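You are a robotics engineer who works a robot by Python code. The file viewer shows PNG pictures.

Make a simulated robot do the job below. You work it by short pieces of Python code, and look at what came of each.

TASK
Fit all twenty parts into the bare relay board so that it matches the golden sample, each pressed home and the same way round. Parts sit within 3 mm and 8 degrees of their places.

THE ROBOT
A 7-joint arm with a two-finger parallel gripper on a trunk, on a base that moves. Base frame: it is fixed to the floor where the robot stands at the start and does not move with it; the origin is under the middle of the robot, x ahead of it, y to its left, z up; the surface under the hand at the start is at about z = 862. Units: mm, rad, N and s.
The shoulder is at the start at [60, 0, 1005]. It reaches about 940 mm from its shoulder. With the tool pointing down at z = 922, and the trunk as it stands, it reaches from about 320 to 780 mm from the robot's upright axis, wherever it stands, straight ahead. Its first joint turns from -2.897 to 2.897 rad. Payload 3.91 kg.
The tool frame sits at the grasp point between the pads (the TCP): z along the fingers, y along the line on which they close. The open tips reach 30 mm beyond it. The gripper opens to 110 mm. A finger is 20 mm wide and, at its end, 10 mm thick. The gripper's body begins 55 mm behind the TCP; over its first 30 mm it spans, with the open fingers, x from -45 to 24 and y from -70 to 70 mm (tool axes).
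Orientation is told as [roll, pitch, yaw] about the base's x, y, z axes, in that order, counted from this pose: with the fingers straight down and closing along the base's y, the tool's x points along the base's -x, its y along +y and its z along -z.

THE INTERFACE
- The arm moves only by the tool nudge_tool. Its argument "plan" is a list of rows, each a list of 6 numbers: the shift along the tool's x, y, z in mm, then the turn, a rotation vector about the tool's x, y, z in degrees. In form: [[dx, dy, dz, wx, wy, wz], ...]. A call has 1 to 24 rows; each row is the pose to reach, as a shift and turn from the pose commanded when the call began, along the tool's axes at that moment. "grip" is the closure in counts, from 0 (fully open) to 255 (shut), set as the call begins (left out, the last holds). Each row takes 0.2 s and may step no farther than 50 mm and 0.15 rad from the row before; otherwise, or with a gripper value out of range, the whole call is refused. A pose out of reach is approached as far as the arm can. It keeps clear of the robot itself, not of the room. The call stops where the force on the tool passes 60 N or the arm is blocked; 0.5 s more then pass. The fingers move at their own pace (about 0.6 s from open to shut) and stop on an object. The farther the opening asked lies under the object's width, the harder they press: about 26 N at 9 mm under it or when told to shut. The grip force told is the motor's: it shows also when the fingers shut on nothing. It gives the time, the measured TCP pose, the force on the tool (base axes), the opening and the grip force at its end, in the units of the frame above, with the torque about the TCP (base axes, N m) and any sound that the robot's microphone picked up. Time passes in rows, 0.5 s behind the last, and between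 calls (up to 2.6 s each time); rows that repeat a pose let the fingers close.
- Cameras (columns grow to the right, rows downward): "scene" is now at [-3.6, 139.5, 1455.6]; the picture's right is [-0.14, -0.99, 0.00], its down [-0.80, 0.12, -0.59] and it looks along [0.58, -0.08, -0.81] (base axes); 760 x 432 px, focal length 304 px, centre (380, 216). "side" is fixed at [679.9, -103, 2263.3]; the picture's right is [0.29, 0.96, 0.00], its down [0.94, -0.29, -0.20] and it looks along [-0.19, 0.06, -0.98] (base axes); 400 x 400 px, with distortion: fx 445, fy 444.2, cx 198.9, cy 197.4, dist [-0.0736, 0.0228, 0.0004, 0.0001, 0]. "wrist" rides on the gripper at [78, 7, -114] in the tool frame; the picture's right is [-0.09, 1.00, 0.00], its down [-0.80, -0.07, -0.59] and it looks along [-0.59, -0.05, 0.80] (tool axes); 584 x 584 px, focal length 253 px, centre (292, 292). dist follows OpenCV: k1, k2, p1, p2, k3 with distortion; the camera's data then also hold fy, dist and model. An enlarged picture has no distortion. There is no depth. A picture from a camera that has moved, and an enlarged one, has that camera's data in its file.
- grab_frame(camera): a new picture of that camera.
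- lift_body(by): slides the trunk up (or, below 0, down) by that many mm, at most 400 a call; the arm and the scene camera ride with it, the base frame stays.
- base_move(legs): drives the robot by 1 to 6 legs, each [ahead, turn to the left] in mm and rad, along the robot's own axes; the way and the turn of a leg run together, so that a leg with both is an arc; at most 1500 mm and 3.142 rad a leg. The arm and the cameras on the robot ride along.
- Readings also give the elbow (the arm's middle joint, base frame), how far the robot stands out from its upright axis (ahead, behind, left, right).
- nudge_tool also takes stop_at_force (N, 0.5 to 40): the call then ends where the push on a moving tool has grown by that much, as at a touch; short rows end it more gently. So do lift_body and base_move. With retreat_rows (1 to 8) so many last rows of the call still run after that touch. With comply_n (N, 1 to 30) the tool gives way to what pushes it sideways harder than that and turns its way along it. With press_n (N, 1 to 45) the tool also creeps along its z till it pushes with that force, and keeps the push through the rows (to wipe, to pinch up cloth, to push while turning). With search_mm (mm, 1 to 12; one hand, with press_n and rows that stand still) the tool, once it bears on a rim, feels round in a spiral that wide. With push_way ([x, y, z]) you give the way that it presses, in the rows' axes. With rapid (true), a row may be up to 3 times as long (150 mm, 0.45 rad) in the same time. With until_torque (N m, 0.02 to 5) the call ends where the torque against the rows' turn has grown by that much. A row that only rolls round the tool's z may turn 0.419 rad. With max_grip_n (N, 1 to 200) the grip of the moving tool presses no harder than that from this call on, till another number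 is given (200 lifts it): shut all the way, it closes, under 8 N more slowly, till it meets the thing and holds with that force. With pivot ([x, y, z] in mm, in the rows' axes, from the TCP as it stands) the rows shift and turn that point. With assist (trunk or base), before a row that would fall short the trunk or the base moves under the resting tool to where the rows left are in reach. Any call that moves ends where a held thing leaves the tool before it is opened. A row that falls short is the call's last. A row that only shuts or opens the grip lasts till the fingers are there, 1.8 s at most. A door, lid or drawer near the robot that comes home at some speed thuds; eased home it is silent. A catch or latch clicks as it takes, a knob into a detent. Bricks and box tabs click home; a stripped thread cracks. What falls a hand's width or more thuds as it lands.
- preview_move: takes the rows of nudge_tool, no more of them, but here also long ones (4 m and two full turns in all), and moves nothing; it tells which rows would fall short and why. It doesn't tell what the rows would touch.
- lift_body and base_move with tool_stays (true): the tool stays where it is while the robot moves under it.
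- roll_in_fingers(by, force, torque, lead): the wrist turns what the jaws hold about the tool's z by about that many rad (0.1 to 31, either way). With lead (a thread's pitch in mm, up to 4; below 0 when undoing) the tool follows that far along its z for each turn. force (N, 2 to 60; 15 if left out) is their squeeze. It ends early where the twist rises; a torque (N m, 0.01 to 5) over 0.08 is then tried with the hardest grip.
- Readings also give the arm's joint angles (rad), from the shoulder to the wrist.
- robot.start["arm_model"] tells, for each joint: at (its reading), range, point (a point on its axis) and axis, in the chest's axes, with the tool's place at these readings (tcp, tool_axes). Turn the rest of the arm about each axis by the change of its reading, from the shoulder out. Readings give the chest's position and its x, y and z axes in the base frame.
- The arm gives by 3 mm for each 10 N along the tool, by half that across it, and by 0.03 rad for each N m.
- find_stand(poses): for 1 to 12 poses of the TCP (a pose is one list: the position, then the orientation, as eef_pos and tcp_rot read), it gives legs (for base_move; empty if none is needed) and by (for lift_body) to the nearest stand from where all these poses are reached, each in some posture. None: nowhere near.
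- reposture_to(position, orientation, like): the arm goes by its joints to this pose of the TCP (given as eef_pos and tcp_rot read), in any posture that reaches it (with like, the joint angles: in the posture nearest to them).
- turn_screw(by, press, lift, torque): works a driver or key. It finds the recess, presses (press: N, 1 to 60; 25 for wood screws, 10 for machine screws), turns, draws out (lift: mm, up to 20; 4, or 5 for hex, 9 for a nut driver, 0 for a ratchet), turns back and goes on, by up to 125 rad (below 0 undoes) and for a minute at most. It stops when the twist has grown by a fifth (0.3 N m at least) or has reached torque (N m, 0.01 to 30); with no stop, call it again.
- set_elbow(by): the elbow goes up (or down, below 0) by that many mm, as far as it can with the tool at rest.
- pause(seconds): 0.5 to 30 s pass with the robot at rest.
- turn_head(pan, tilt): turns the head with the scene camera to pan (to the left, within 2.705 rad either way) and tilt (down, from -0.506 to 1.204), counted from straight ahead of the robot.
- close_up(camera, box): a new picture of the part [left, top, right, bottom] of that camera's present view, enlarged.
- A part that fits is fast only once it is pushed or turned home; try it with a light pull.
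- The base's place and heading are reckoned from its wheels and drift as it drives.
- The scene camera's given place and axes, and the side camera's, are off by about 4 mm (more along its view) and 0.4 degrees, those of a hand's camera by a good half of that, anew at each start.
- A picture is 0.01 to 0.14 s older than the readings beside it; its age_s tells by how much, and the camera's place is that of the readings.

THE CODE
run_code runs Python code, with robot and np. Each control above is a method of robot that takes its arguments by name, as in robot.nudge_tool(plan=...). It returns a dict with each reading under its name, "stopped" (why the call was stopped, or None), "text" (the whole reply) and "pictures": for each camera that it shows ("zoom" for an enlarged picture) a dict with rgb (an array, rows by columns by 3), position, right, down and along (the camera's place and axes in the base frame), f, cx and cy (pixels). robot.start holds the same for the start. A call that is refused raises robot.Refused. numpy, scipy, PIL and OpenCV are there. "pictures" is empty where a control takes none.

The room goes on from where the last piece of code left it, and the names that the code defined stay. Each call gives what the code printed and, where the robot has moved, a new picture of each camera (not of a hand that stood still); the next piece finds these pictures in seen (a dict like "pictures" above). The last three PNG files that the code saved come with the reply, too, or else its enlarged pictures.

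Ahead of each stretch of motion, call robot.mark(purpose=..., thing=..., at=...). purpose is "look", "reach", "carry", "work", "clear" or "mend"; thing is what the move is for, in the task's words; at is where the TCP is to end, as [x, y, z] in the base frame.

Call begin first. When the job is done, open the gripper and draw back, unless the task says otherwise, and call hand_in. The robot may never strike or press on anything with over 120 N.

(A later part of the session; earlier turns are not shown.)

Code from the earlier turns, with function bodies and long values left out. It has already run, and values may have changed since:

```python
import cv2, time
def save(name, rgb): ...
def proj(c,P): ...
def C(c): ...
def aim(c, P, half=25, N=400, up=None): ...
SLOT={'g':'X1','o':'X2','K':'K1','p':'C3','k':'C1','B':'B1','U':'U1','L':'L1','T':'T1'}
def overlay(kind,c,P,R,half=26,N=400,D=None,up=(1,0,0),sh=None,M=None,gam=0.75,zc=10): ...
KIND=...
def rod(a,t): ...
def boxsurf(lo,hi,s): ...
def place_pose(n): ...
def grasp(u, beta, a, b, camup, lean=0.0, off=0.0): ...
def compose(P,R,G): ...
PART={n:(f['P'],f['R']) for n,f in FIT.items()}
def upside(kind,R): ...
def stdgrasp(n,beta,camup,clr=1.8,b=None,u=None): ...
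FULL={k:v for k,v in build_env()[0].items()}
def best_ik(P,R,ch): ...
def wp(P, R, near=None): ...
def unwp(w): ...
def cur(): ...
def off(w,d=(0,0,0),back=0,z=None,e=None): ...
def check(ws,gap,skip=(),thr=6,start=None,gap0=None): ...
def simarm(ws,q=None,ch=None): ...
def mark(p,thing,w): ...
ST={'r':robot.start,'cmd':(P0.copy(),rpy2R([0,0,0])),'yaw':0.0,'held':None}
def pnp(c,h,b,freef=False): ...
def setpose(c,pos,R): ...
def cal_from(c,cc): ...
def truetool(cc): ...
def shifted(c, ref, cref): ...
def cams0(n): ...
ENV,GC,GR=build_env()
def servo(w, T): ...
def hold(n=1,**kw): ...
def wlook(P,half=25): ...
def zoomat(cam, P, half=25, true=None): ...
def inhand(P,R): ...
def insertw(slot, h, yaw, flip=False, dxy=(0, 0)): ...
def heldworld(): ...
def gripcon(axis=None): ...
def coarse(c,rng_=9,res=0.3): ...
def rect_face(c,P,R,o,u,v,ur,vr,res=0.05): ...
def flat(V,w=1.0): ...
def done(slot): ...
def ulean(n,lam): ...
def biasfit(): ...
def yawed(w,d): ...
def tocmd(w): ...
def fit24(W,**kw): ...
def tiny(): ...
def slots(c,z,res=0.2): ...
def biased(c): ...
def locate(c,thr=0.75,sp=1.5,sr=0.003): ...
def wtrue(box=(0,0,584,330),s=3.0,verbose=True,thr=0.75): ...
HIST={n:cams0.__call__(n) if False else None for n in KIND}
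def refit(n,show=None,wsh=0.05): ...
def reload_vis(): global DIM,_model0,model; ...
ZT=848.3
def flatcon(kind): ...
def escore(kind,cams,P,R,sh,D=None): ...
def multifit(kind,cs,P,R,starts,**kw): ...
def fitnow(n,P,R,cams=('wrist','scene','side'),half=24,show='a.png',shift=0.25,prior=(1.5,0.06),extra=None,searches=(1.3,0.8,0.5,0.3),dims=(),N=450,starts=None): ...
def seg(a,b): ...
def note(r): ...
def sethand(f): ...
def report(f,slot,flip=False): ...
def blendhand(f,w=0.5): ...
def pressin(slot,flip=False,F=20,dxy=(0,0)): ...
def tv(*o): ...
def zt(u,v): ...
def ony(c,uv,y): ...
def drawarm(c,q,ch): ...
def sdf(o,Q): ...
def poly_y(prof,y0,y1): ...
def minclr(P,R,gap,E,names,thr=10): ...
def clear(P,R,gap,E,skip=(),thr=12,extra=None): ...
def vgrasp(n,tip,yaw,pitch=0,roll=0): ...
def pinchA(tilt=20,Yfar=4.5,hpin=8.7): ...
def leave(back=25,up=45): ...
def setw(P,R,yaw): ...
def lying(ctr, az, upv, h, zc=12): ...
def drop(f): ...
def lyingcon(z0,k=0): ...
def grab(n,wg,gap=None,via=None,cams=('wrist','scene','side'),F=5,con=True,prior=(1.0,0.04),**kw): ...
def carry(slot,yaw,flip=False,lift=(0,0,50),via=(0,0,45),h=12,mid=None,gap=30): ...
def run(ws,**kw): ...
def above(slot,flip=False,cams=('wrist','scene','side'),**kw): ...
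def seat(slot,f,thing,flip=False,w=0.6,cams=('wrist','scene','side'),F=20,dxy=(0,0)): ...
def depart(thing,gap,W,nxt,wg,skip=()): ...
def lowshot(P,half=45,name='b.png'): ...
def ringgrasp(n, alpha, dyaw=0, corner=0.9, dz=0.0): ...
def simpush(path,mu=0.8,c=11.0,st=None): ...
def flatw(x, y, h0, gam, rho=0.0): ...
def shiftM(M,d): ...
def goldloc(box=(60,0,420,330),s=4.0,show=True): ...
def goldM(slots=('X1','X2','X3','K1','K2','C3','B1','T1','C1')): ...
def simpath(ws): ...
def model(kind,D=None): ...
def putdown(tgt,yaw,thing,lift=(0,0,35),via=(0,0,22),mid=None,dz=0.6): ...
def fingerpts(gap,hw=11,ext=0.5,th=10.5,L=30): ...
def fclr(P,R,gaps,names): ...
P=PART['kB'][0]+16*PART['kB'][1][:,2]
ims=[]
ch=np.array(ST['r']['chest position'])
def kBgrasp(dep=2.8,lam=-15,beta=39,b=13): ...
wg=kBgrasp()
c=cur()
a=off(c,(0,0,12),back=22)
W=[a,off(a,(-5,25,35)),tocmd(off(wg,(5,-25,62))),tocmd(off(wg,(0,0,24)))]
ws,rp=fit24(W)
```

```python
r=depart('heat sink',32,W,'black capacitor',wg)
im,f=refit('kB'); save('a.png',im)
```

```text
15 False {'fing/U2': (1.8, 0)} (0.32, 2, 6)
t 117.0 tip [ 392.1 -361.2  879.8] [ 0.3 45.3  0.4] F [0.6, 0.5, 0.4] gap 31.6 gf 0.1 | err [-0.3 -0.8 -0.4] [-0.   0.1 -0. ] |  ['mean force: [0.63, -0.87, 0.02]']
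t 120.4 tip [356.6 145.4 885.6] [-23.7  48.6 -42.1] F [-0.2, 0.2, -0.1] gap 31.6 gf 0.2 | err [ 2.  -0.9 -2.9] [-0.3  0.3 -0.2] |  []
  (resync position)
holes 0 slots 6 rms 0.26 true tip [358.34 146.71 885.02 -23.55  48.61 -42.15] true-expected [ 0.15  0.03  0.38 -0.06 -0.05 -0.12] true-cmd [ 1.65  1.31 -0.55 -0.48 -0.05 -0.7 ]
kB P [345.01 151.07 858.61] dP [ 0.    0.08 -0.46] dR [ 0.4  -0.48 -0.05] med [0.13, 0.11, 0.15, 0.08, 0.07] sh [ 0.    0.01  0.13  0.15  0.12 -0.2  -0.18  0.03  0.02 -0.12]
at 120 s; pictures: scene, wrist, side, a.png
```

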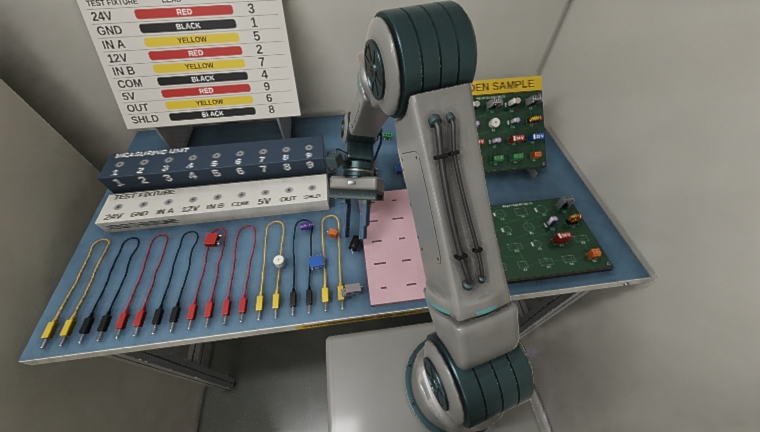

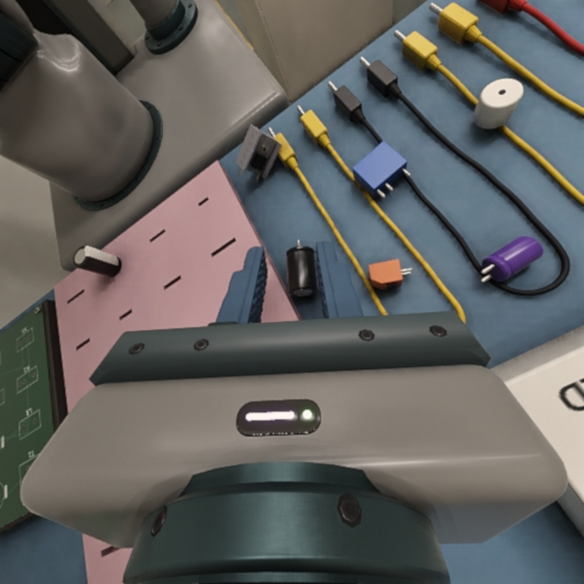

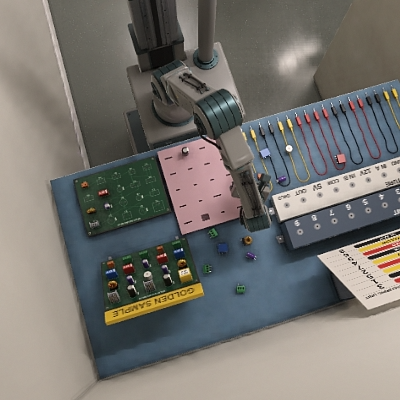

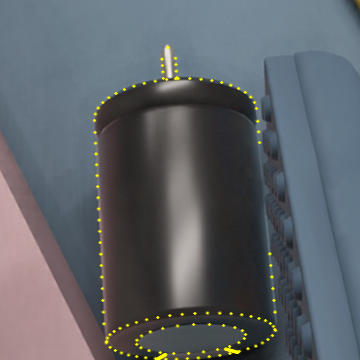

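```python
def addview(n,**kw):
    im,f=refit(n,**kw); HIST[n]=HIST[n]+[f['c']]; return im
save('b.png',np.hstack([addview(n,wsh=0.3) for n in('UB','oB','bB','pC')]))
wg=kBgrasp(dep=3.0); uw=PART['kB'][1]@ulean('kB',-15); print(uw,fclr(*unwp(wg),(21,25.5),('table','foam')))
wc=servo(wg,ST['T']); f=grab('kB',wg,gap=25.5,via=off(wc,15*uw),F=3)
```

```text
UB P [250.15 148.67 859.49] dP [-0.12  0.06 -0.56] dR [ 0.64 -0.07 -0.37] med [0.1, 0.19, 0.1] sh [-0.09 -0.19 -0.12 -0.06  0.16 -0.23]
oB P [397.52 200.84 857.04] dP [-0.01 -0.17  0.28] dR [-0.09 -0.04 -0.06] med [0.08, 0.11, 0.12, 0.11, 0.05] sh [-0.   -0.05  0.11  0.01 -0.02  0.28  0.04  0.08  0.17  0.17]
bB P [335.1  232.98 857.55] dP [-0.1   0.15 -0.4 ] dR [-0.2  -0.02  0.09] med [0.16, 0.17, 0.13, 0.11] sh [-0.05 -0.15  0.04 -0.09  0.06 -0.06 -0.08 -0.15]
pC P [424.17 243.06 859.43] dP [0.11 0.03 0.13] dR [-0.98  3.32 -0.1 ] med [0.06, 0.14, 0.2, 0.11, 0.08] sh [ 0.02 -0.1   0.25 -0.11  0.13  0.03 -0.17  0.07  0.15 -0.05]
[0.1  0.24 0.97] {'table': np.float64(0.4768530288205284), 'foam': np.float64(0.0837978873242841)}
t 122.0 tip [353.5 148.  864.7] [-22.6  48.5 -41. ] F [0.9, 0.1, 0.2] gap 24.7 gf 0.0 | err [-2.3  2.1  0.1] [-0.1  0.1 -0.1] |  []
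  (resync position)
t 122.6 tip [353.6 148.1 864.5] [-22.6  48.4 -40.9] F [-0.4, 0.4, -0.1] gap 20.1 gf 25.5 | err [ 0.1  0.2 -0.2] [-0.1 -0.  -0.1] |  ['mean force: [0.01, -0.01, 0.14]']
holes 0 slots 6 rms 0.05 true tip [356.37 148.84 864.8  -22.48  48.47 -40.89] true-expected [-0.41 -0.09 -0.17  0.03  0.03 -0.06] true-cmd [ 2.88  0.9   0.09 -0.02  0.02 -0.19]
kB P [345.12 151.65 858.37] dP [ 0.11  0.59 -0.23] dR [-2.32  1.72 -0.36] med [0.1, 0.1, 0.2] [124, 66, 10] sd [0.1  0.06 0.2  0.29 0.17 0.65] sh [ 0.13 -0.42 -0.15 -0.08] {}
in hand [ 2.05 -0.25 43.1 ] [-2.32  1.72 -0.36]
at 123 s; pictures: scene, wrist, side, b.png, a.png
```

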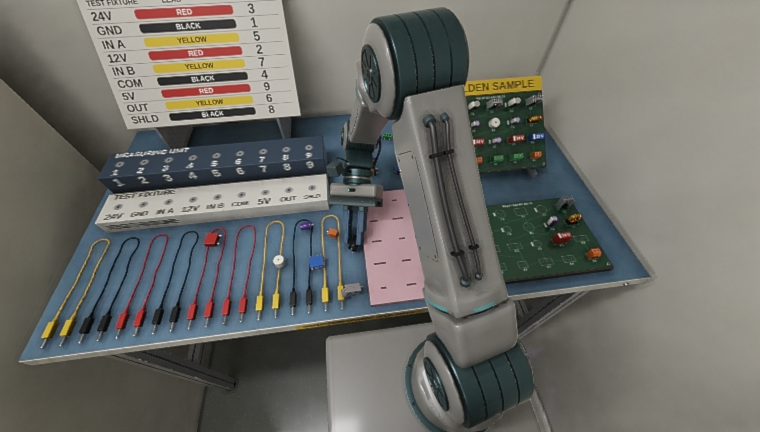

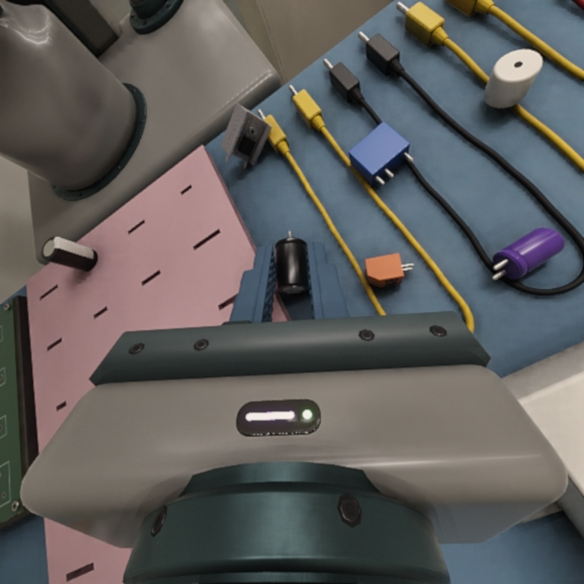

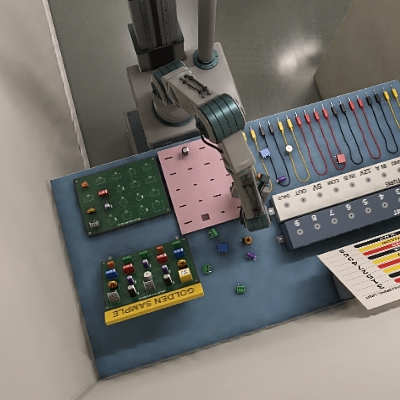

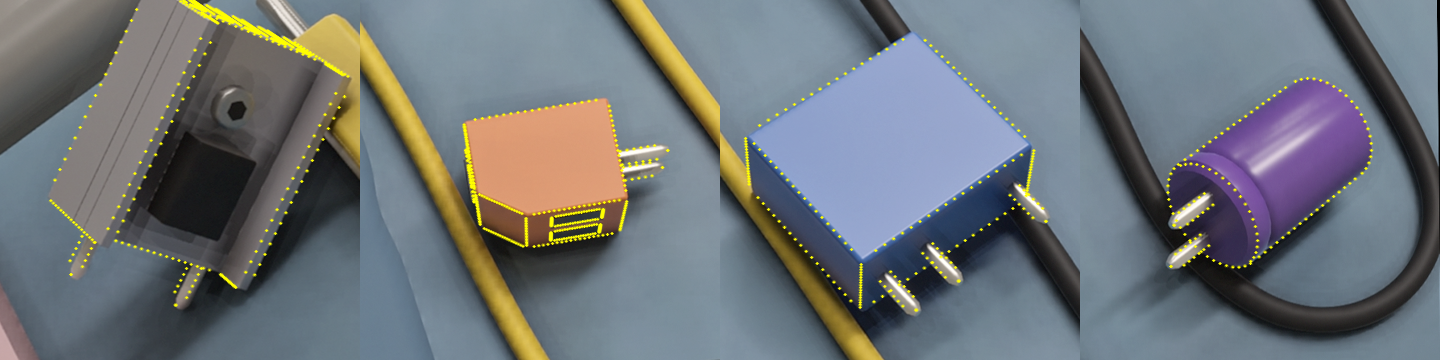

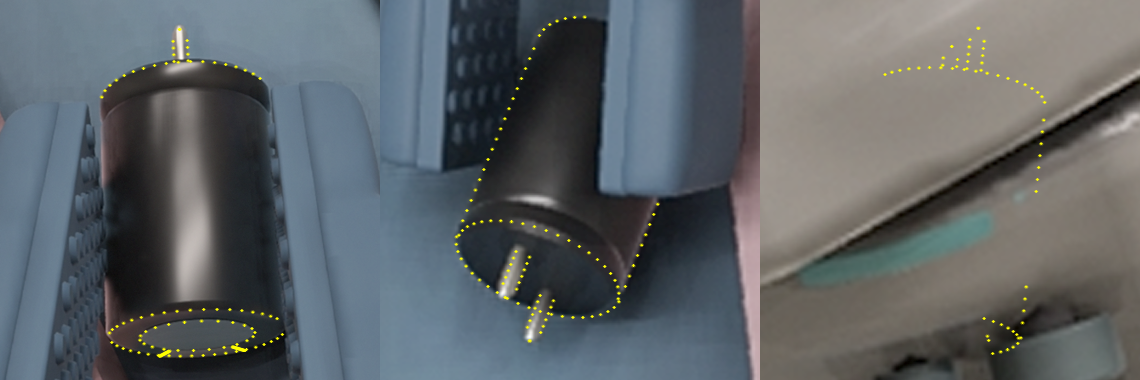

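```python
n,Ph,Rh=ST['held']; yp=Rh.T@[0,1.,0]; uu=np.cross([0,0,1.],yp); uu/=np.linalg.norm(uu)
if (PART['kB'][1]@uu)[2]<0: uu=-uu
tgt=lying((368,70),10,uu,860.2+11,zc=16); w=setw(*tgt,10); print(uu,w,best_ik(*unwp(w),ch)[0])
f=putdown(tgt,10,'black capacitor',lift=tuple(21*uw),via=(0,8,9),dz=0.8)
```

```text
[-0.01 -1.    0.  ] [363.39  69.51 878.    -0.    50.23  10.35] 0.4979520276805869
8 {'held/table': (4.6, 0), 'held/foam': (1.0, 7)} (0.49, 6, 6)
t 124.6 tip [360.4  67.5 882. ] [-0.2 50.5 10.2] F [0.1, -0.1, -0.1] gap 20.1 gf 26.0 | err [-0.2 -1.4  3.3] [-0.2  0.2 -0. ] |  []
  (resync position)
holes 14 slots 11 rms 0.97 true tip [363.7   67.27 880.22  -0.13  50.48  10.13] true-expected [ 0.8   0.39 -0.55 -0.14  0.07 -0.18] true-cmd [ 3.18 -0.29 -1.69 -0.13  0.25 -0.21]
kB P [352.76  64.71 874.31] dP [ 0.24 -0.27  0.85] dR [-1.07 -0.24  0.47] med [0.07, 0.11, 0.16] [130, 80, 99] sd [0.08 0.06 0.24 0.29 0.17 0.43] sh [ 0.02  0.02  0.17 -0.08] {}
rests at [352.76  64.71 874.31] [ 0.01 -1.   -0.  ]
at 125 s; pictures: scene, wrist, side, 795_zoom.png, 797_zoom.png, 799_zoom.png
```

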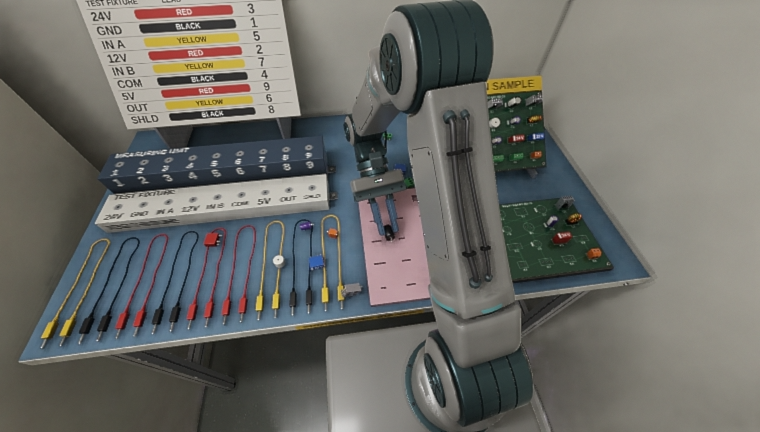

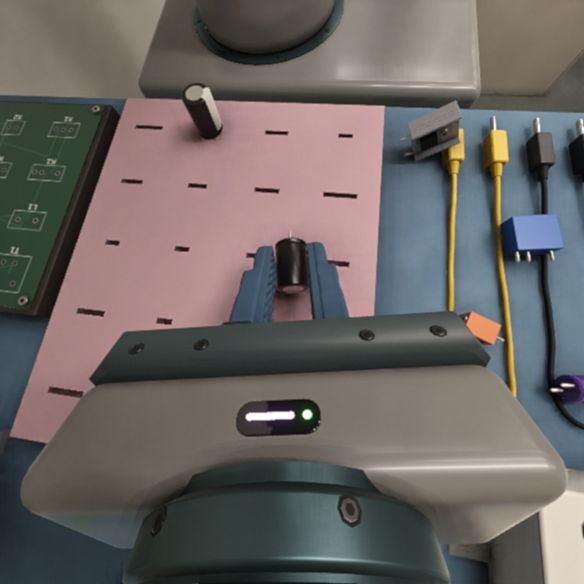

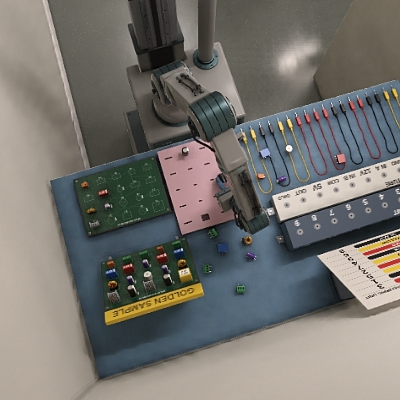

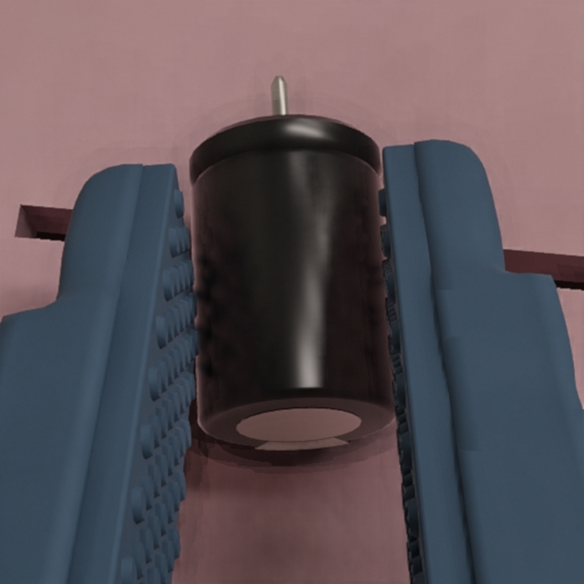

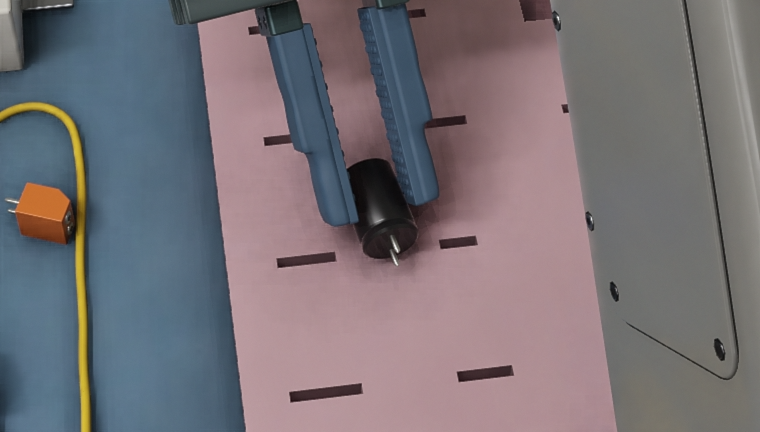

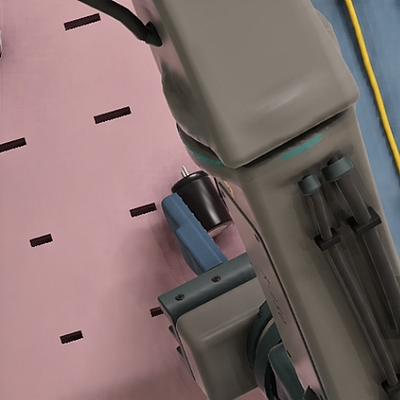

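```python
Pk,Rk=f['P'].copy(),f['R']; dz=Pk[2]-871.2
r=run([off(cur(),(0,0,-dz*0.6)),off(cur(),(0,0,-dz))])
Pk[2]=871.2; PART['kB']=(Pk,Rk); c=cur()
mark('reach','black capacitor',off(c,(0,0,-6.5)))
r=run([c,c,off(c,(0.3,0,-2)),off(c,(0.7,0,-4.5)),off(c,(1,0,-6.5))],gap=25.5)
r=hold(1,grip=255); wtrue(); ST['held']=('kB',*inhand(*PART['kB']))
f=fitnow('kB',*PART['kB'],half=24,N=380,extra=gripcon(),prior=(1.0,0.04)); sethand(f); print(ST['held'][1])
ws,rp=carry('C1',87,lift=(0,0,45),via=(0,8,38),gap=22)
```

```text
t 125.4 tip [361.1  68.5 878.2] [-0.4 50.6 10.1] F [0.6, -0.3, 3.3] gap 20.1 gf 26.0 | err [ 0.7  1.1 -0.8] [-0.3  0.3  0. ] |  []
t 127.4 tip [361.4  68.5 870. ] [-0.3 50.8 10. ] F [-1.0, 0.3, 0.9] gap 25.5 gf 0.1 | err [ 0.1  1.  -2.5] [-0.3  0.5 -0.1] |  []
t 127.9 tip [361.5  68.6 870. ] [-0.6 50.3  9.8] F [-0.5, -0.7, 0.1] gap 20.5 gf 25.3 | err [-0.   0.8 -1.3] [-0.4  0.  -0.1] |  ['mean force: [-0.15, 0.74, 0.92]']
holes 7 slots 11 rms 0.75 true tip [363.88  68.84 869.37  -0.53  50.35   9.79] true-expected [ 0.05  0.28  0.7  -0.15  0.07 -0.25] true-cmd [ 2.33  0.88 -1.93 -0.53  0.12 -0.55]
kB P [352.55  66.36 870.57] dP [-0.21  1.65 -0.63] dR [-11.78  -2.6   -0.07] med [0.12, 0.13, 0.12] [129, 69, 92] sd [0.08 0.06 0.24 0.25 0.17 0.47] sh [ 0.02 -0.3  -0.58  0.49] {}
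[ 8.32 -0.44 38.16]
to [ 391.32 -204.87  888.09    0.11  -39.4   102.43] 20 False {} ((0.25, 10, 4), array([ 0.77,  0.57,  0.  ,  1.83,  0.36,  1.36, -2.74])) at home: {'fing/board': 4.3}
at 128 s; pictures: scene, wrist, side, a.png
```

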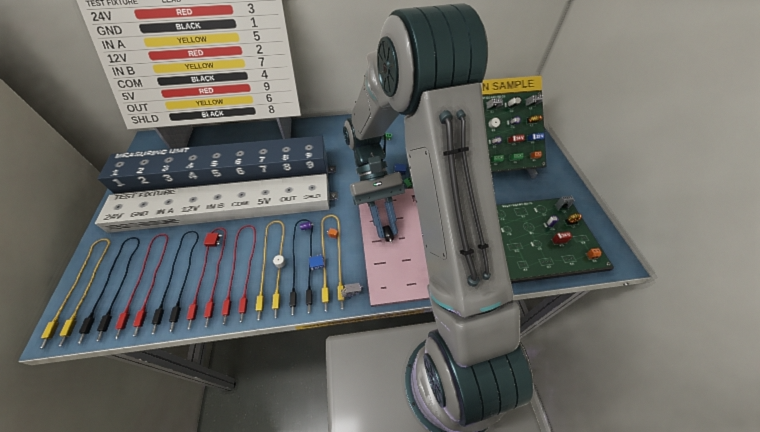

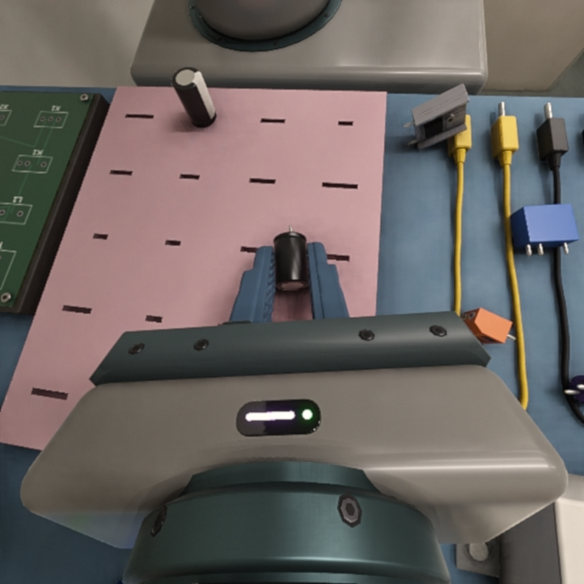

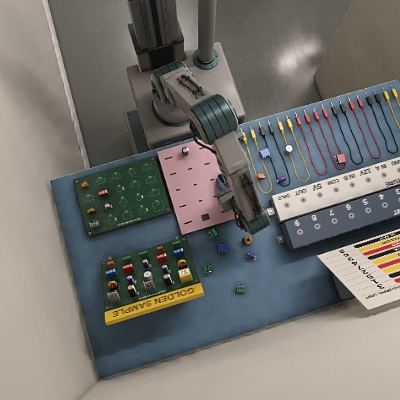

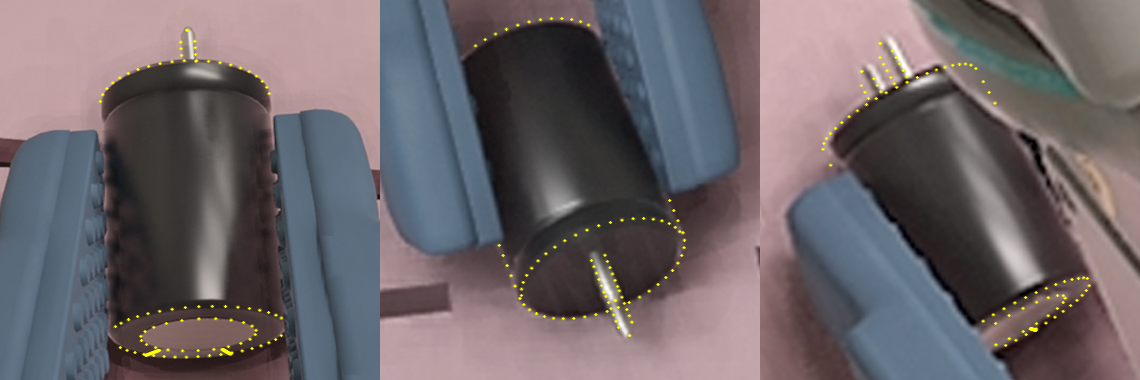

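```python
mark('carry','black capacitor',insertw('C1',0,100)); r=run(ws,rapid=rp); f=above('C1')
```

```text
t 132.4 tip [ 386.3 -199.6  888.7] [  0.3 -39.4 102.2] F [0.1, 0.2, 0.4] gap 20.5 gf 26.1 | err [-2.2  2.7 -1.6] [-0.   0.1 -0.2] |  []
  (resync position)
holes 19 slots 2 rms 0.78 true tip [ 389.4  -203.    887.5     0.45  -39.39  102.08] true-expected [ 0.86  0.78 -0.76  0.02  0.01 -0.06] true-cmd [ 3.06 -3.38 -1.22  0.34  0.   -0.35]
kB P [ 389.91 -204.51  876.01] dP [-0.12 -0.36  0.1 ] dR [0.28 0.23 0.26] med [0.09, 0.12, 0.12] [127, 162, 150] sd [0.05 0.15 0.06 0.17 0.14 0.31] sh [ 0.17 -0.08  0.16  0.11] {}
C1 offset [-2.09  1.49 11.51] tilt/yaw [0.22 0.48 0.12] pin tips [-2.15  1.52  4.51]
at 132 s; pictures: scene, wrist, side, a.png
```

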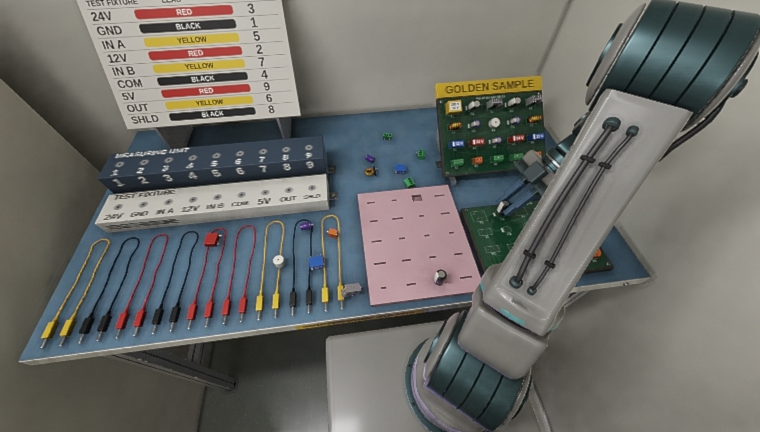

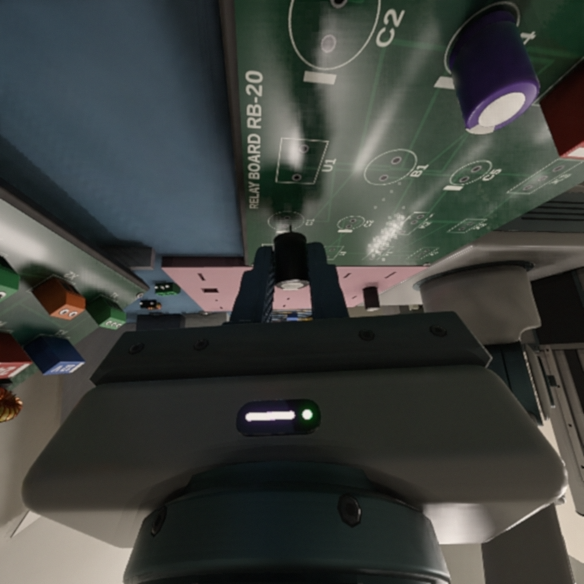

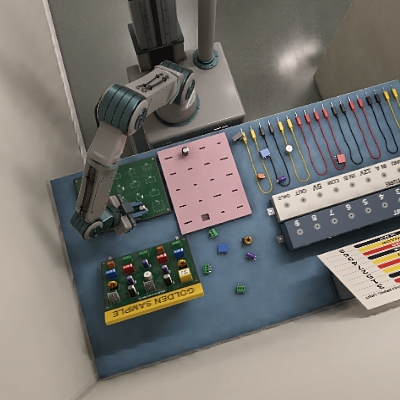

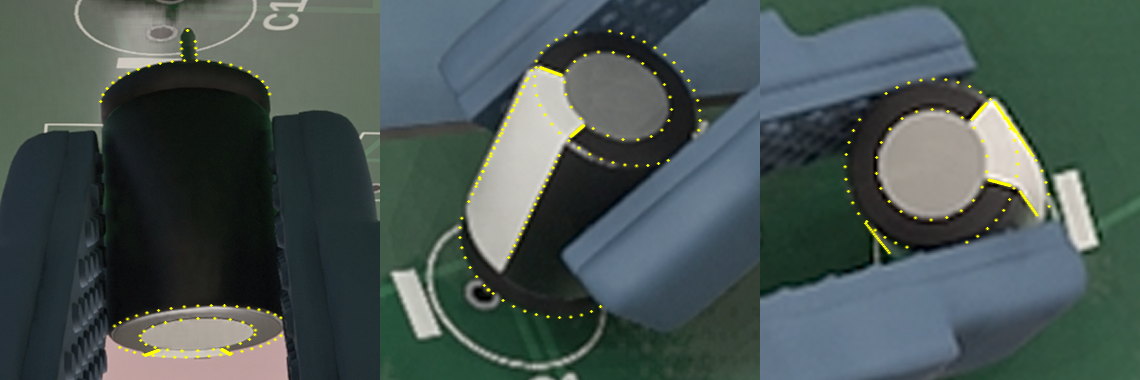

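```python
def pressin(slot,flip=False,F=20,dxy=(0,0)):
    h0=(heldworld()[0]-place_pose(slot)[0])[2]; hs=[max(min(h0,10.5),8.5)]; hs.append(hs[0]-0.7)
    while hs[-1]>-9: hs.append(hs[-1]-1.5)
    ws=[]
    for h in hs:
        w=servo(insertw(slot,h,ST['yaw'],flip,dxy),ST['T']); z=unwp(w)[1][:,2]; Fz=np.clip((4.5-h)*1.6,0,16); w[:2]+=-0.15*Fz*z[2]*z[:2]; ws.append(w)
    r=run(ws,stop_at_force=F); return r
f=seat('C1',f,'black capacitor',w=0.7)
```

```text
t 135.9 tip [ 388.2 -202.3  876.2] [ -0.3 -39.3 102.4] F [-0.6, 2.2, 0.5] gap 20.5 gf 25.6 | err [ 0.1 -2.3  8.6] [ 0.1  0.1 -0.2] | stopped in row 15: the force on the tool changed by as much as was asked; the commanded pose now lies on the row's line, as far along as the tool got ['heard: snap']
holes 16 slots 1 rms 0.70 true tip [ 391.4  -204.64  875.96   -0.07  -39.25  102.4 ] true-expected [ 0.43  0.7   0.45  0.14 -0.04 -0.09] true-cmd [ 3.22 -4.07 -0.4   0.3  -0.07 -0.3 ]
kB P [ 391.99 -205.96  864.41] dP [-0.04  0.09 -0.03] dR [0.67 0.31 0.88] med [0.08, 0.19, 0.09] [113, 153, 152] sd [0.09 0.17 0.06 0.2  0.2  0.35] sh [-0.09 -0.04 -0.03  0.11] {}
C1 offset [-0.01  0.04 -0.09] tilt/yaw [0.75 0.3  0.91] pin tips [-0.05  0.13 -7.08]
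at 136 s; pictures: scene, wrist, side, a.png
```

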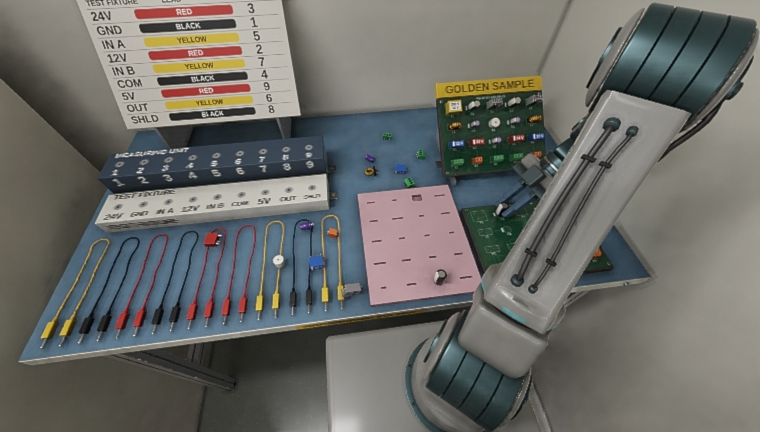

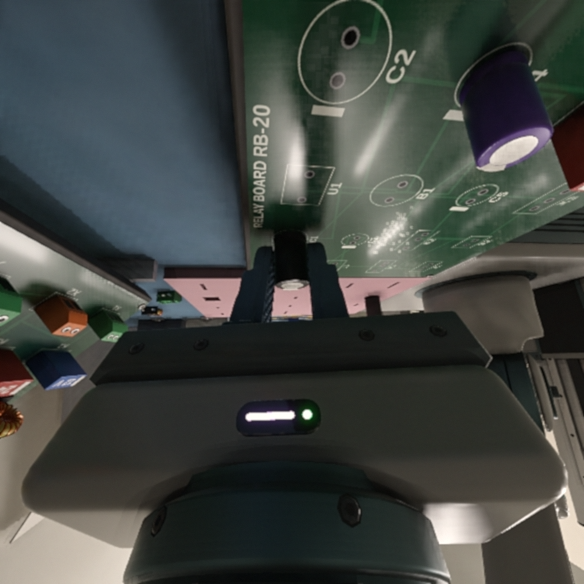

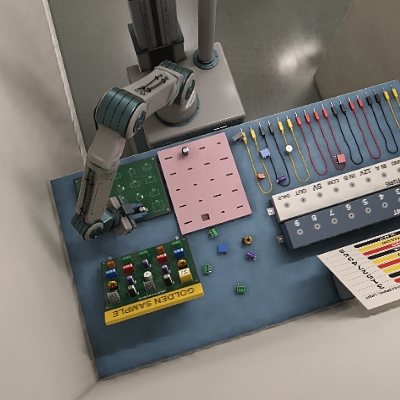

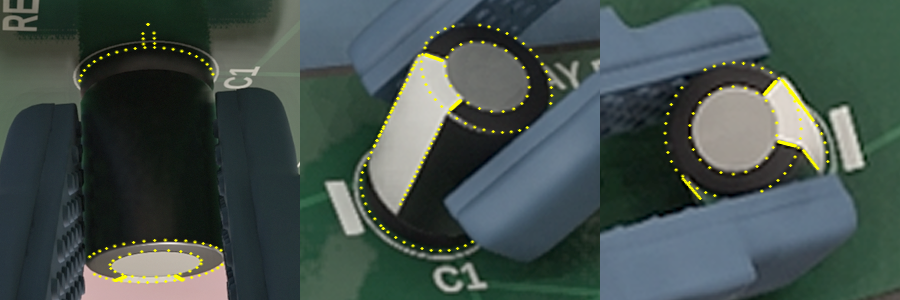

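```python
done('C1')
def opts(n,slots,betas=(35,45),cus=(1,0),lams=(0,),u0=None,b=None,E=None,clr=2.8,chs=None,flip=False):
    E=E or ENV
    for lam in lams:
      for beta in betas:
        for cu in cus:
            u=rod((0,0,1),np.radians(lam))@(upside(KIND[n],PART[n][1]) if u0 is None else np.array(u0,float))
            G,u,w=stdgrasp(n,beta,cu,clr=clr,b=b,u=u); Pg,Rg=compose(*PART[n],G); c_=ch if chs is None else chs
            s=f'{n} l{lam} b{beta} cu{cu} grasp {wp(Pg,Rg).round()} {clear(Pg,Rg,w+6,ENV,skip=(n,),thr=6)} ik {best_ik(Pg,Rg,c_)[0]:.2f}'
            for sl in slots:
                P_,R_=place_pose(sl); R_=R_@np.diag([-1,-1,1]) if flip else R_
                Pi,Ri=compose(P_,R_,G); d=clear(Pi,Ri,w+6,E,skip=(sl,),thr=8); d.pop('fing/board',0)
                s+=f'\n     {sl} {wp(Pi,Ri)[3:].round()} {d} ik {best_ik(Pi,Ri,c_)[0]:.2f}'
            print(s)
opts('pC',('C3','C5'),betas=(30,38,45),E=FULL)
opts('pA',('C3','C5'),betas=(35,45),cus=(1,),E=FULL)
```

```text
pC l0 b30 cu1 grasp [423. 254. 861.  -0.  69.  95.] {'body/table': 2.9, 'body/fix': -0.8, 'fing/table': 1.7} ik 0.43
     C3 [  0. -30. 119.] {'fing/C1': 3.1} ik 0.33
     C5 [  0. -30. 119.] {'fing/K3': 6.7, 'fing/B1': 5.8} ik 0.32
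pC l0 b30 cu0 grasp [423. 254. 861.   0. -69. -85.] {'body/fix': -0.8, 'cam/table': -15.2, 'fing/table': 1.7} ik 0.48
     C3 [  0.  30. -61.] {'fing/C1': 3.1} ik 0.61
     C5 [  0.  30. -61.] {'fing/K3': 6.7, 'fing/B1': 5.8} ik 0.63
pC l0 b38 cu1 grasp [423. 254. 860.  -0.  61.  95.] {'body/fix': -0.7, 'fing/table': 1.6} ik 0.52
     C3 [ -0. -38. 119.] {'fing/C1': 2.3} ik 0.34
     C5 [ -0. -38. 119.] {'fing/K3': 4.1, 'fing/B1': 5.7} ik 0.31
pC l0 b38 cu0 grasp [423. 254. 860.   0. -61. -85.] {'body/fix': -0.7, 'cam/table': -14.4, 'cam/rB': -0.6, 'fing/table': 1.6} ik 0.55
     C3 [ -0.  38. -61.] {'fing/C1': 2.3} ik 0.69
     C5 [ -0.  38. -61.] {'fing/K3': 4.1, 'fing/B1': 5.7} ik 0.64
pC l0 b45 cu1 grasp [423. 254. 860.  -0.  54.  95.] {'body/fix': 4.8, 'fing/table': 1.4} ik 0.60
     C3 [  0. -45. 119.] {'cam/U2': 5.8, 'fing/C1': 1.9} ik 0.36
     C5 [  0. -45. 119.] {'wrist/wall': -2.7, 'fing/K3': 1.0, 'fing/B1': 5.6} ik 0.34
pC l0 b45 cu0 grasp [423. 254. 860.   0. -54. -85.] {'body/fix': 4.8, 'cam/table': 4.6, 'fing/table': 1.4} ik 0.62
     C3 [  0.  45. -61.] {'fing/C1': 1.9} ik 0.58
     C5 [  0.  45. -61.] {'wrist/wall': -2.7, 'fing/K3': 1.0, 'fing/B1': 5.6} ik 0.52
pA l0 b35 cu1 grasp [ 630.   80.  859.    0.   55. -134.] {'fing/table': 0.8, 'fing/LA': 4.4} ik 0.50
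     C3 [  0. -35.  15.] {} ik 0.03
     C5 [  0. -35.  15.] {} ik 0.11
pA l0 b45 cu1 grasp [ 630.   80.  858.    0.   45. -134.] {'fing/table': 0.9} ik 0.56
     C3 [  0. -45.  15.] {'fing/K2': 4.2} ik -0.01
     C5 [  0. -45.  15.] {} ik 0.09
at 136 s; pictures: none, as the robot has not moved
```

```python
opts('pC',('C3',),betas=(44,),cus=(1,),lams=(-10,-5,0,5),E=ENV)
opts('UB',('U1',),betas=(20,25,30),cus=(1,0),u0=(0,1,0),E=FULL)
print(SLOT)
```

```text
pC l-10 b44 cu1 grasp [423. 254. 860. -17.  54.  83.] {'fing/table': -2.0} ik 0.69
     C3 [  0. -44. 109.] {'cam/U2': 1.6} ik 0.37
pC l-5 b44 cu1 grasp [423. 254. 860.  -9.  55.  89.] {'fing/table': -0.3} ik 0.64
     C3 [ -0. -44. 114.] {'cam/U2': 1.6, 'fing/C1': 5.8} ik 0.36
pC l0 b44 cu1 grasp [423. 254. 860.  -0.  55.  95.] {'body/fix': 3.4, 'fing/table': 1.5} ik 0.59
     C3 [  0. -44. 119.] {'cam/U2': 4.4, 'fing/C1': 3.5} ik 0.36
pC l5 b44 cu1 grasp [423. 254. 860.   9.  55. 101.] {'body/fix': -1.5, 'fing/table': -0.3} ik 0.54
     C3 [  0. -44. 124.] {'fing/C1': 1.3} ik 0.35
UB l0 b20 cu1 grasp [247. 162. 869.  -6.  44.  96.] {} ik 0.22
     U1 [  0. -20. -90.] {} ik 0.33
UB l0 b20 cu0 grasp [247. 162. 869.   6. -44. -84.] {} ik 0.22
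     U1 [ 0. 20. 90.] {} ik 0.33
UB l0 b25 cu1 grasp [247. 162. 868.  -6.  39.  96.] {} ik 0.18
     U1 [  0. -25. -90.] {} ik 0.30
UB l0 b25 cu0 grasp [247. 162. 868.   6. -39. -84.] {} ik 0.18
     U1 [ 0. 25. 90.] {} ik 0.30
UB l0 b30 cu1 grasp [247. 162. 868.  -6.  34.  97.] {} ik 0.15
     U1 [  0. -30. -90.] {} ik 0.27
UB l0 b30 cu0 grasp [247. 162. 868.   6. -34. -83.] {} ik 0.15
     U1 [ 0. 30. 90.] {} ik 0.27
{'g': 'X1', 'o': 'X2', 'K': 'K1', 'p': 'C3', 'k': 'C1', 'B': 'B1', 'U': 'U1', 'L': 'L1', 'T': 'T1'}
at 136 s; pictures: none, as the robot has not moved
```

```python
def footprint(wg,gap,P,half=40,cams=('scene','side'),hmax=7,name='a.png',zb=None):
    Pg,Rg=unwp(wg); Q=Pg+fingerpts(gap)@Rg.T; zb=ZT if zb is None else zb; Q=Q[Q[:,2]<zb+hmax]; ims=[]
    for cam in cams:
        z=zoomat(cam,P,half+10,ST['wc'] if cam=='wrist' else None); c=aim(z,P,half,500,up=(1,0,0)); im=np.clip(255*(c['rgb']/255.)**0.8,0,255).astype(np.uint8).copy()
        for u in proj(c,Q[::3]): cv2.circle(im,tuple(np.round(u).astype(int)),1,(0,255,255),-1)
        ims.append(im)
    save(name,np.hstack(ims))
G,u,w=stdgrasp('pC',45,1,clr=2.8,b=12.5); wg=wp(*compose(*PART['pC'],G),near=100); print(wg,fclr(*unwp(wg),(15,21),('table',)),clear(*unwp(wg),21,ENV,skip=('pC',),thr=10))
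print(clear(*compose(*place_pose('C3'),G),21,ENV,thr=10))
footprint(wg,21,PART['pC'][0]+[0,12,-5])
```

```text
[423.08 255.66 859.35  -0.    54.12  94.94] {'table': np.float64(1.14274787003842)} {'body/fix': 4.5, 'fing/table': 1.2}
{'cam/U2': 4.3, 'fing/board': 4.4, 'fing/C1': 4.1}
at 136 s; pictures: a.png
```

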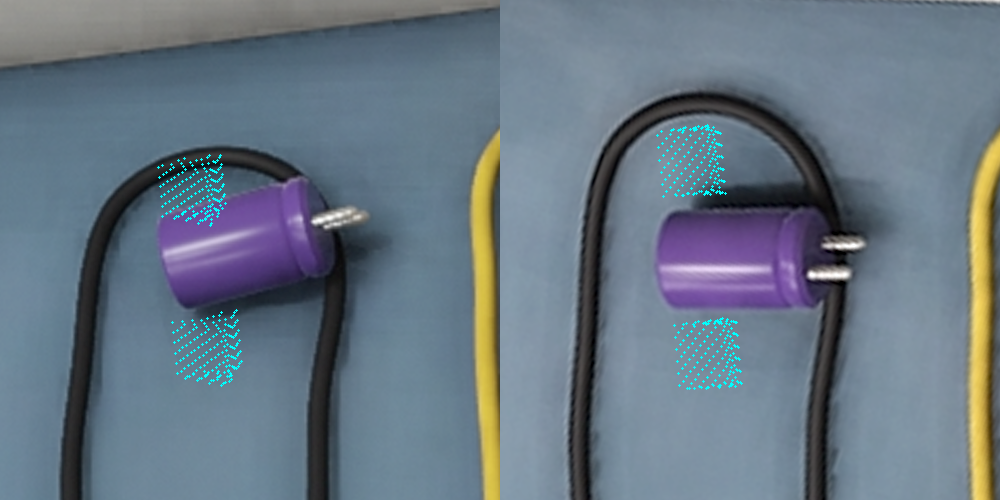

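```python
G,u,w=stdgrasp('pC',45,1,clr=3.3,b=12.5); wg=wp(*compose(*PART['pC'],G),near=100); c=cur(); a=off(c,(0,0,24),back=8)
W=[a,off(a,(0,15,28)),tocmd(off(wg,(-10,-25,60))),tocmd(off(wg,(0,0,22)))]
ws,rp=fit24(W); print(len(ws),rp,check(ws,28),simarm(ws))
if all(v[0]>1.5 for k,v in check(ws,28).items() if 'C1' not in k and 'board' not in k):
    r=depart('black capacitor',28,W,'purple capacitor',wg); im,f=refit('pC'); save('a.png',im)
```

```text
17 False {'fing/C1': (0.4, 0)} ((0.23, 0, 7), array([-0.68,  0.81,  0.34,  1.6 , -0.74,  1.67, -0.35]))
17 False {'fing/C1': (0.4, 0)} (0.23, 0, 7)
t 136.5 tip [ 388.6 -203.5  878.4] [ -0.3 -39.3 102.4] F [0.9, -0.2, 0.1] gap 28.5 gf 0.1 | err [ 0.3 -3.   2. ] [ 0.1  0.1 -0.2] |  ['mean force: [-0.16, 0.09, -0.04]']
  (resync position)
t 140.5 tip [421.1 256.5 877.6] [ 0.1 54.4 94.8] F [0.4, 0.5, -0.6] gap 28.5 gf 0.0 | err [ 0.4  0.9 -4. ] [-0.3  0.  -0.3] |  []
  (resync position)
holes 0 slots 13 rms 0.41 true tip [423.36 256.82 877.51   0.16  54.42  94.76] true-expected [ 1.71 -0.5   0.42 -0.18  0.02 -0.19] true-cmd [ 2.17  0.24 -0.01  0.16  0.3  -0.19]
pC P [424.13 243.14 859.46] dP [-0.03  0.08  0.02] dR [ 0.13 -0.23 -0.04] med [0.11, 0.16, 0.19, 0.12, 0.09, 0.06] sh [ 0.    0.01  0.35 -0.13  0.21  0.04 -0.1   0.04  0.07 -0.01 -0.04 -0.03]
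at 140 s; pictures: scene, wrist, side, a.png
```

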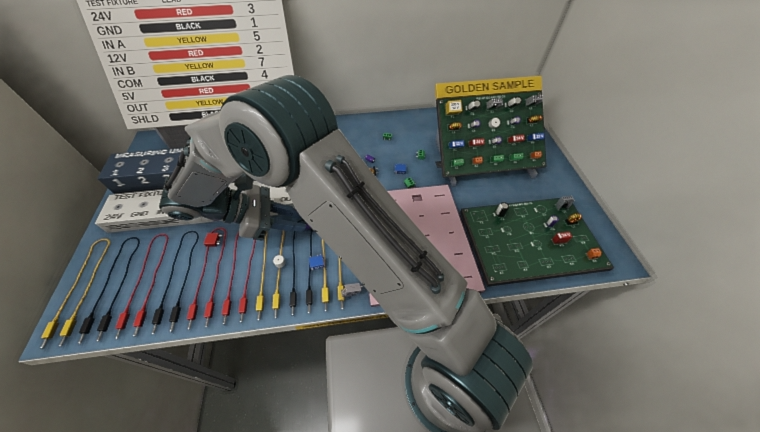

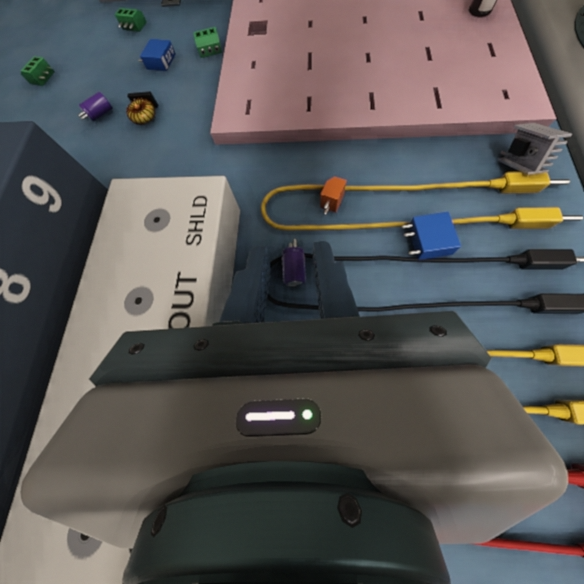

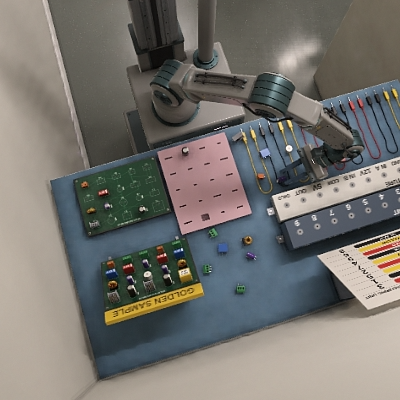

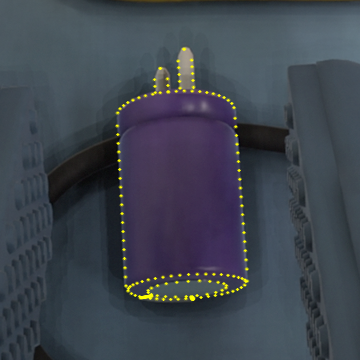

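```python
ims=[addview(n,wsh=0.3) for n in('UB','oB','bB')]; save('b.png',np.hstack(ims))
G,u,w=stdgrasp('pC',45,1,clr=3.3,b=12.5); wg=wp(*compose(*PART['pC'],G),near=100)
f=grab('pC',wg,gap=21,F=4)
if f: ws,rp=carry('C3',119,lift=(-5,0,50),via=(0,0,42),gap=15)
```

```text
UB P [250.1  148.65 859.57] dP [-0.05 -0.01  0.08] dR [0.23 0.2  0.05] med [0.02, 0.2, 0.11, 0.1] sh [ 0.08 -0.06 -0.11 -0.12  0.1  -0.18  0.   -0.08]
oB P [397.49 200.91 856.96] dP [-0.03  0.07 -0.08] dR [-0.05  0.15  0.02] med [0.07, 0.11, 0.12, 0.12, 0.05, 0.08] sh [ 0.11  0.34  0.16  0.    0.05  0.23  0.07  0.05  0.11  0.15 -0.05 -0.01]
bB P [335.01 233.1  857.18] dP [-0.09  0.12 -0.37] dR [0.48 0.62 0.36] med [0.11, 0.19, 0.14, 0.1, 0.18] sh [ 0.01 -0.28  0.04 -0.09  0.02 -0.19 -0.25 -0.23  0.01 -0.12]
t 142.0 tip [422.2 254.4 860.5] [-0.1 54.  95.2] F [0.5, -0.2, -0.2] gap 21.8 gf 0.1 | err [ 1.3 -1.1  0.4] [-0.3  0.   0.1] |  []
t 142.6 tip [422.  254.6 860.3] [-0.1 54.  95.2] F [0.8, 0.2, 0.1] gap 14.2 gf 25.9 | err [ 0.6 -0.4  0.1] [-0.3  0.   0.1] |  ['mean force: [0.16, 0.07, 0.0]']
holes 0 slots 10 rms 0.17 true tip [424.22 255.26 860.54  -0.08  53.96  95.1 ] true-expected [ 0.09  0.16 -1.16 -0.13 -0.04 -0.12] true-cmd [2.81 0.1  0.47 0.08 0.26 0.05]
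pC P [425.58 243.46 859.57] dP [1.44 0.32 0.12] dR [  3.4  -10.18   1.72] med [0.11, 0.15, 0.17] [128, 12, 68] sd [0.05 0.11 0.24 0.34 0.3  0.72] sh [ 0.15 -0.12 -0.07  0.09] {}
in hand [ 6.2  -0.29 40.17] [  3.4  -10.18   1.72]
to [ 348.25 -207.96  888.18    0.01  -42.54  129.41] 17 False {} ((0.01, 14, 7), array([ 0.81,  0.6 ,  0.14,  1.81,  0.07,  1.46, -2.96])) at home: {'fing/board': 3.9, 'fing/C1': -0.7}
at 143 s; pictures: scene, wrist, side, b.png, a.png
```

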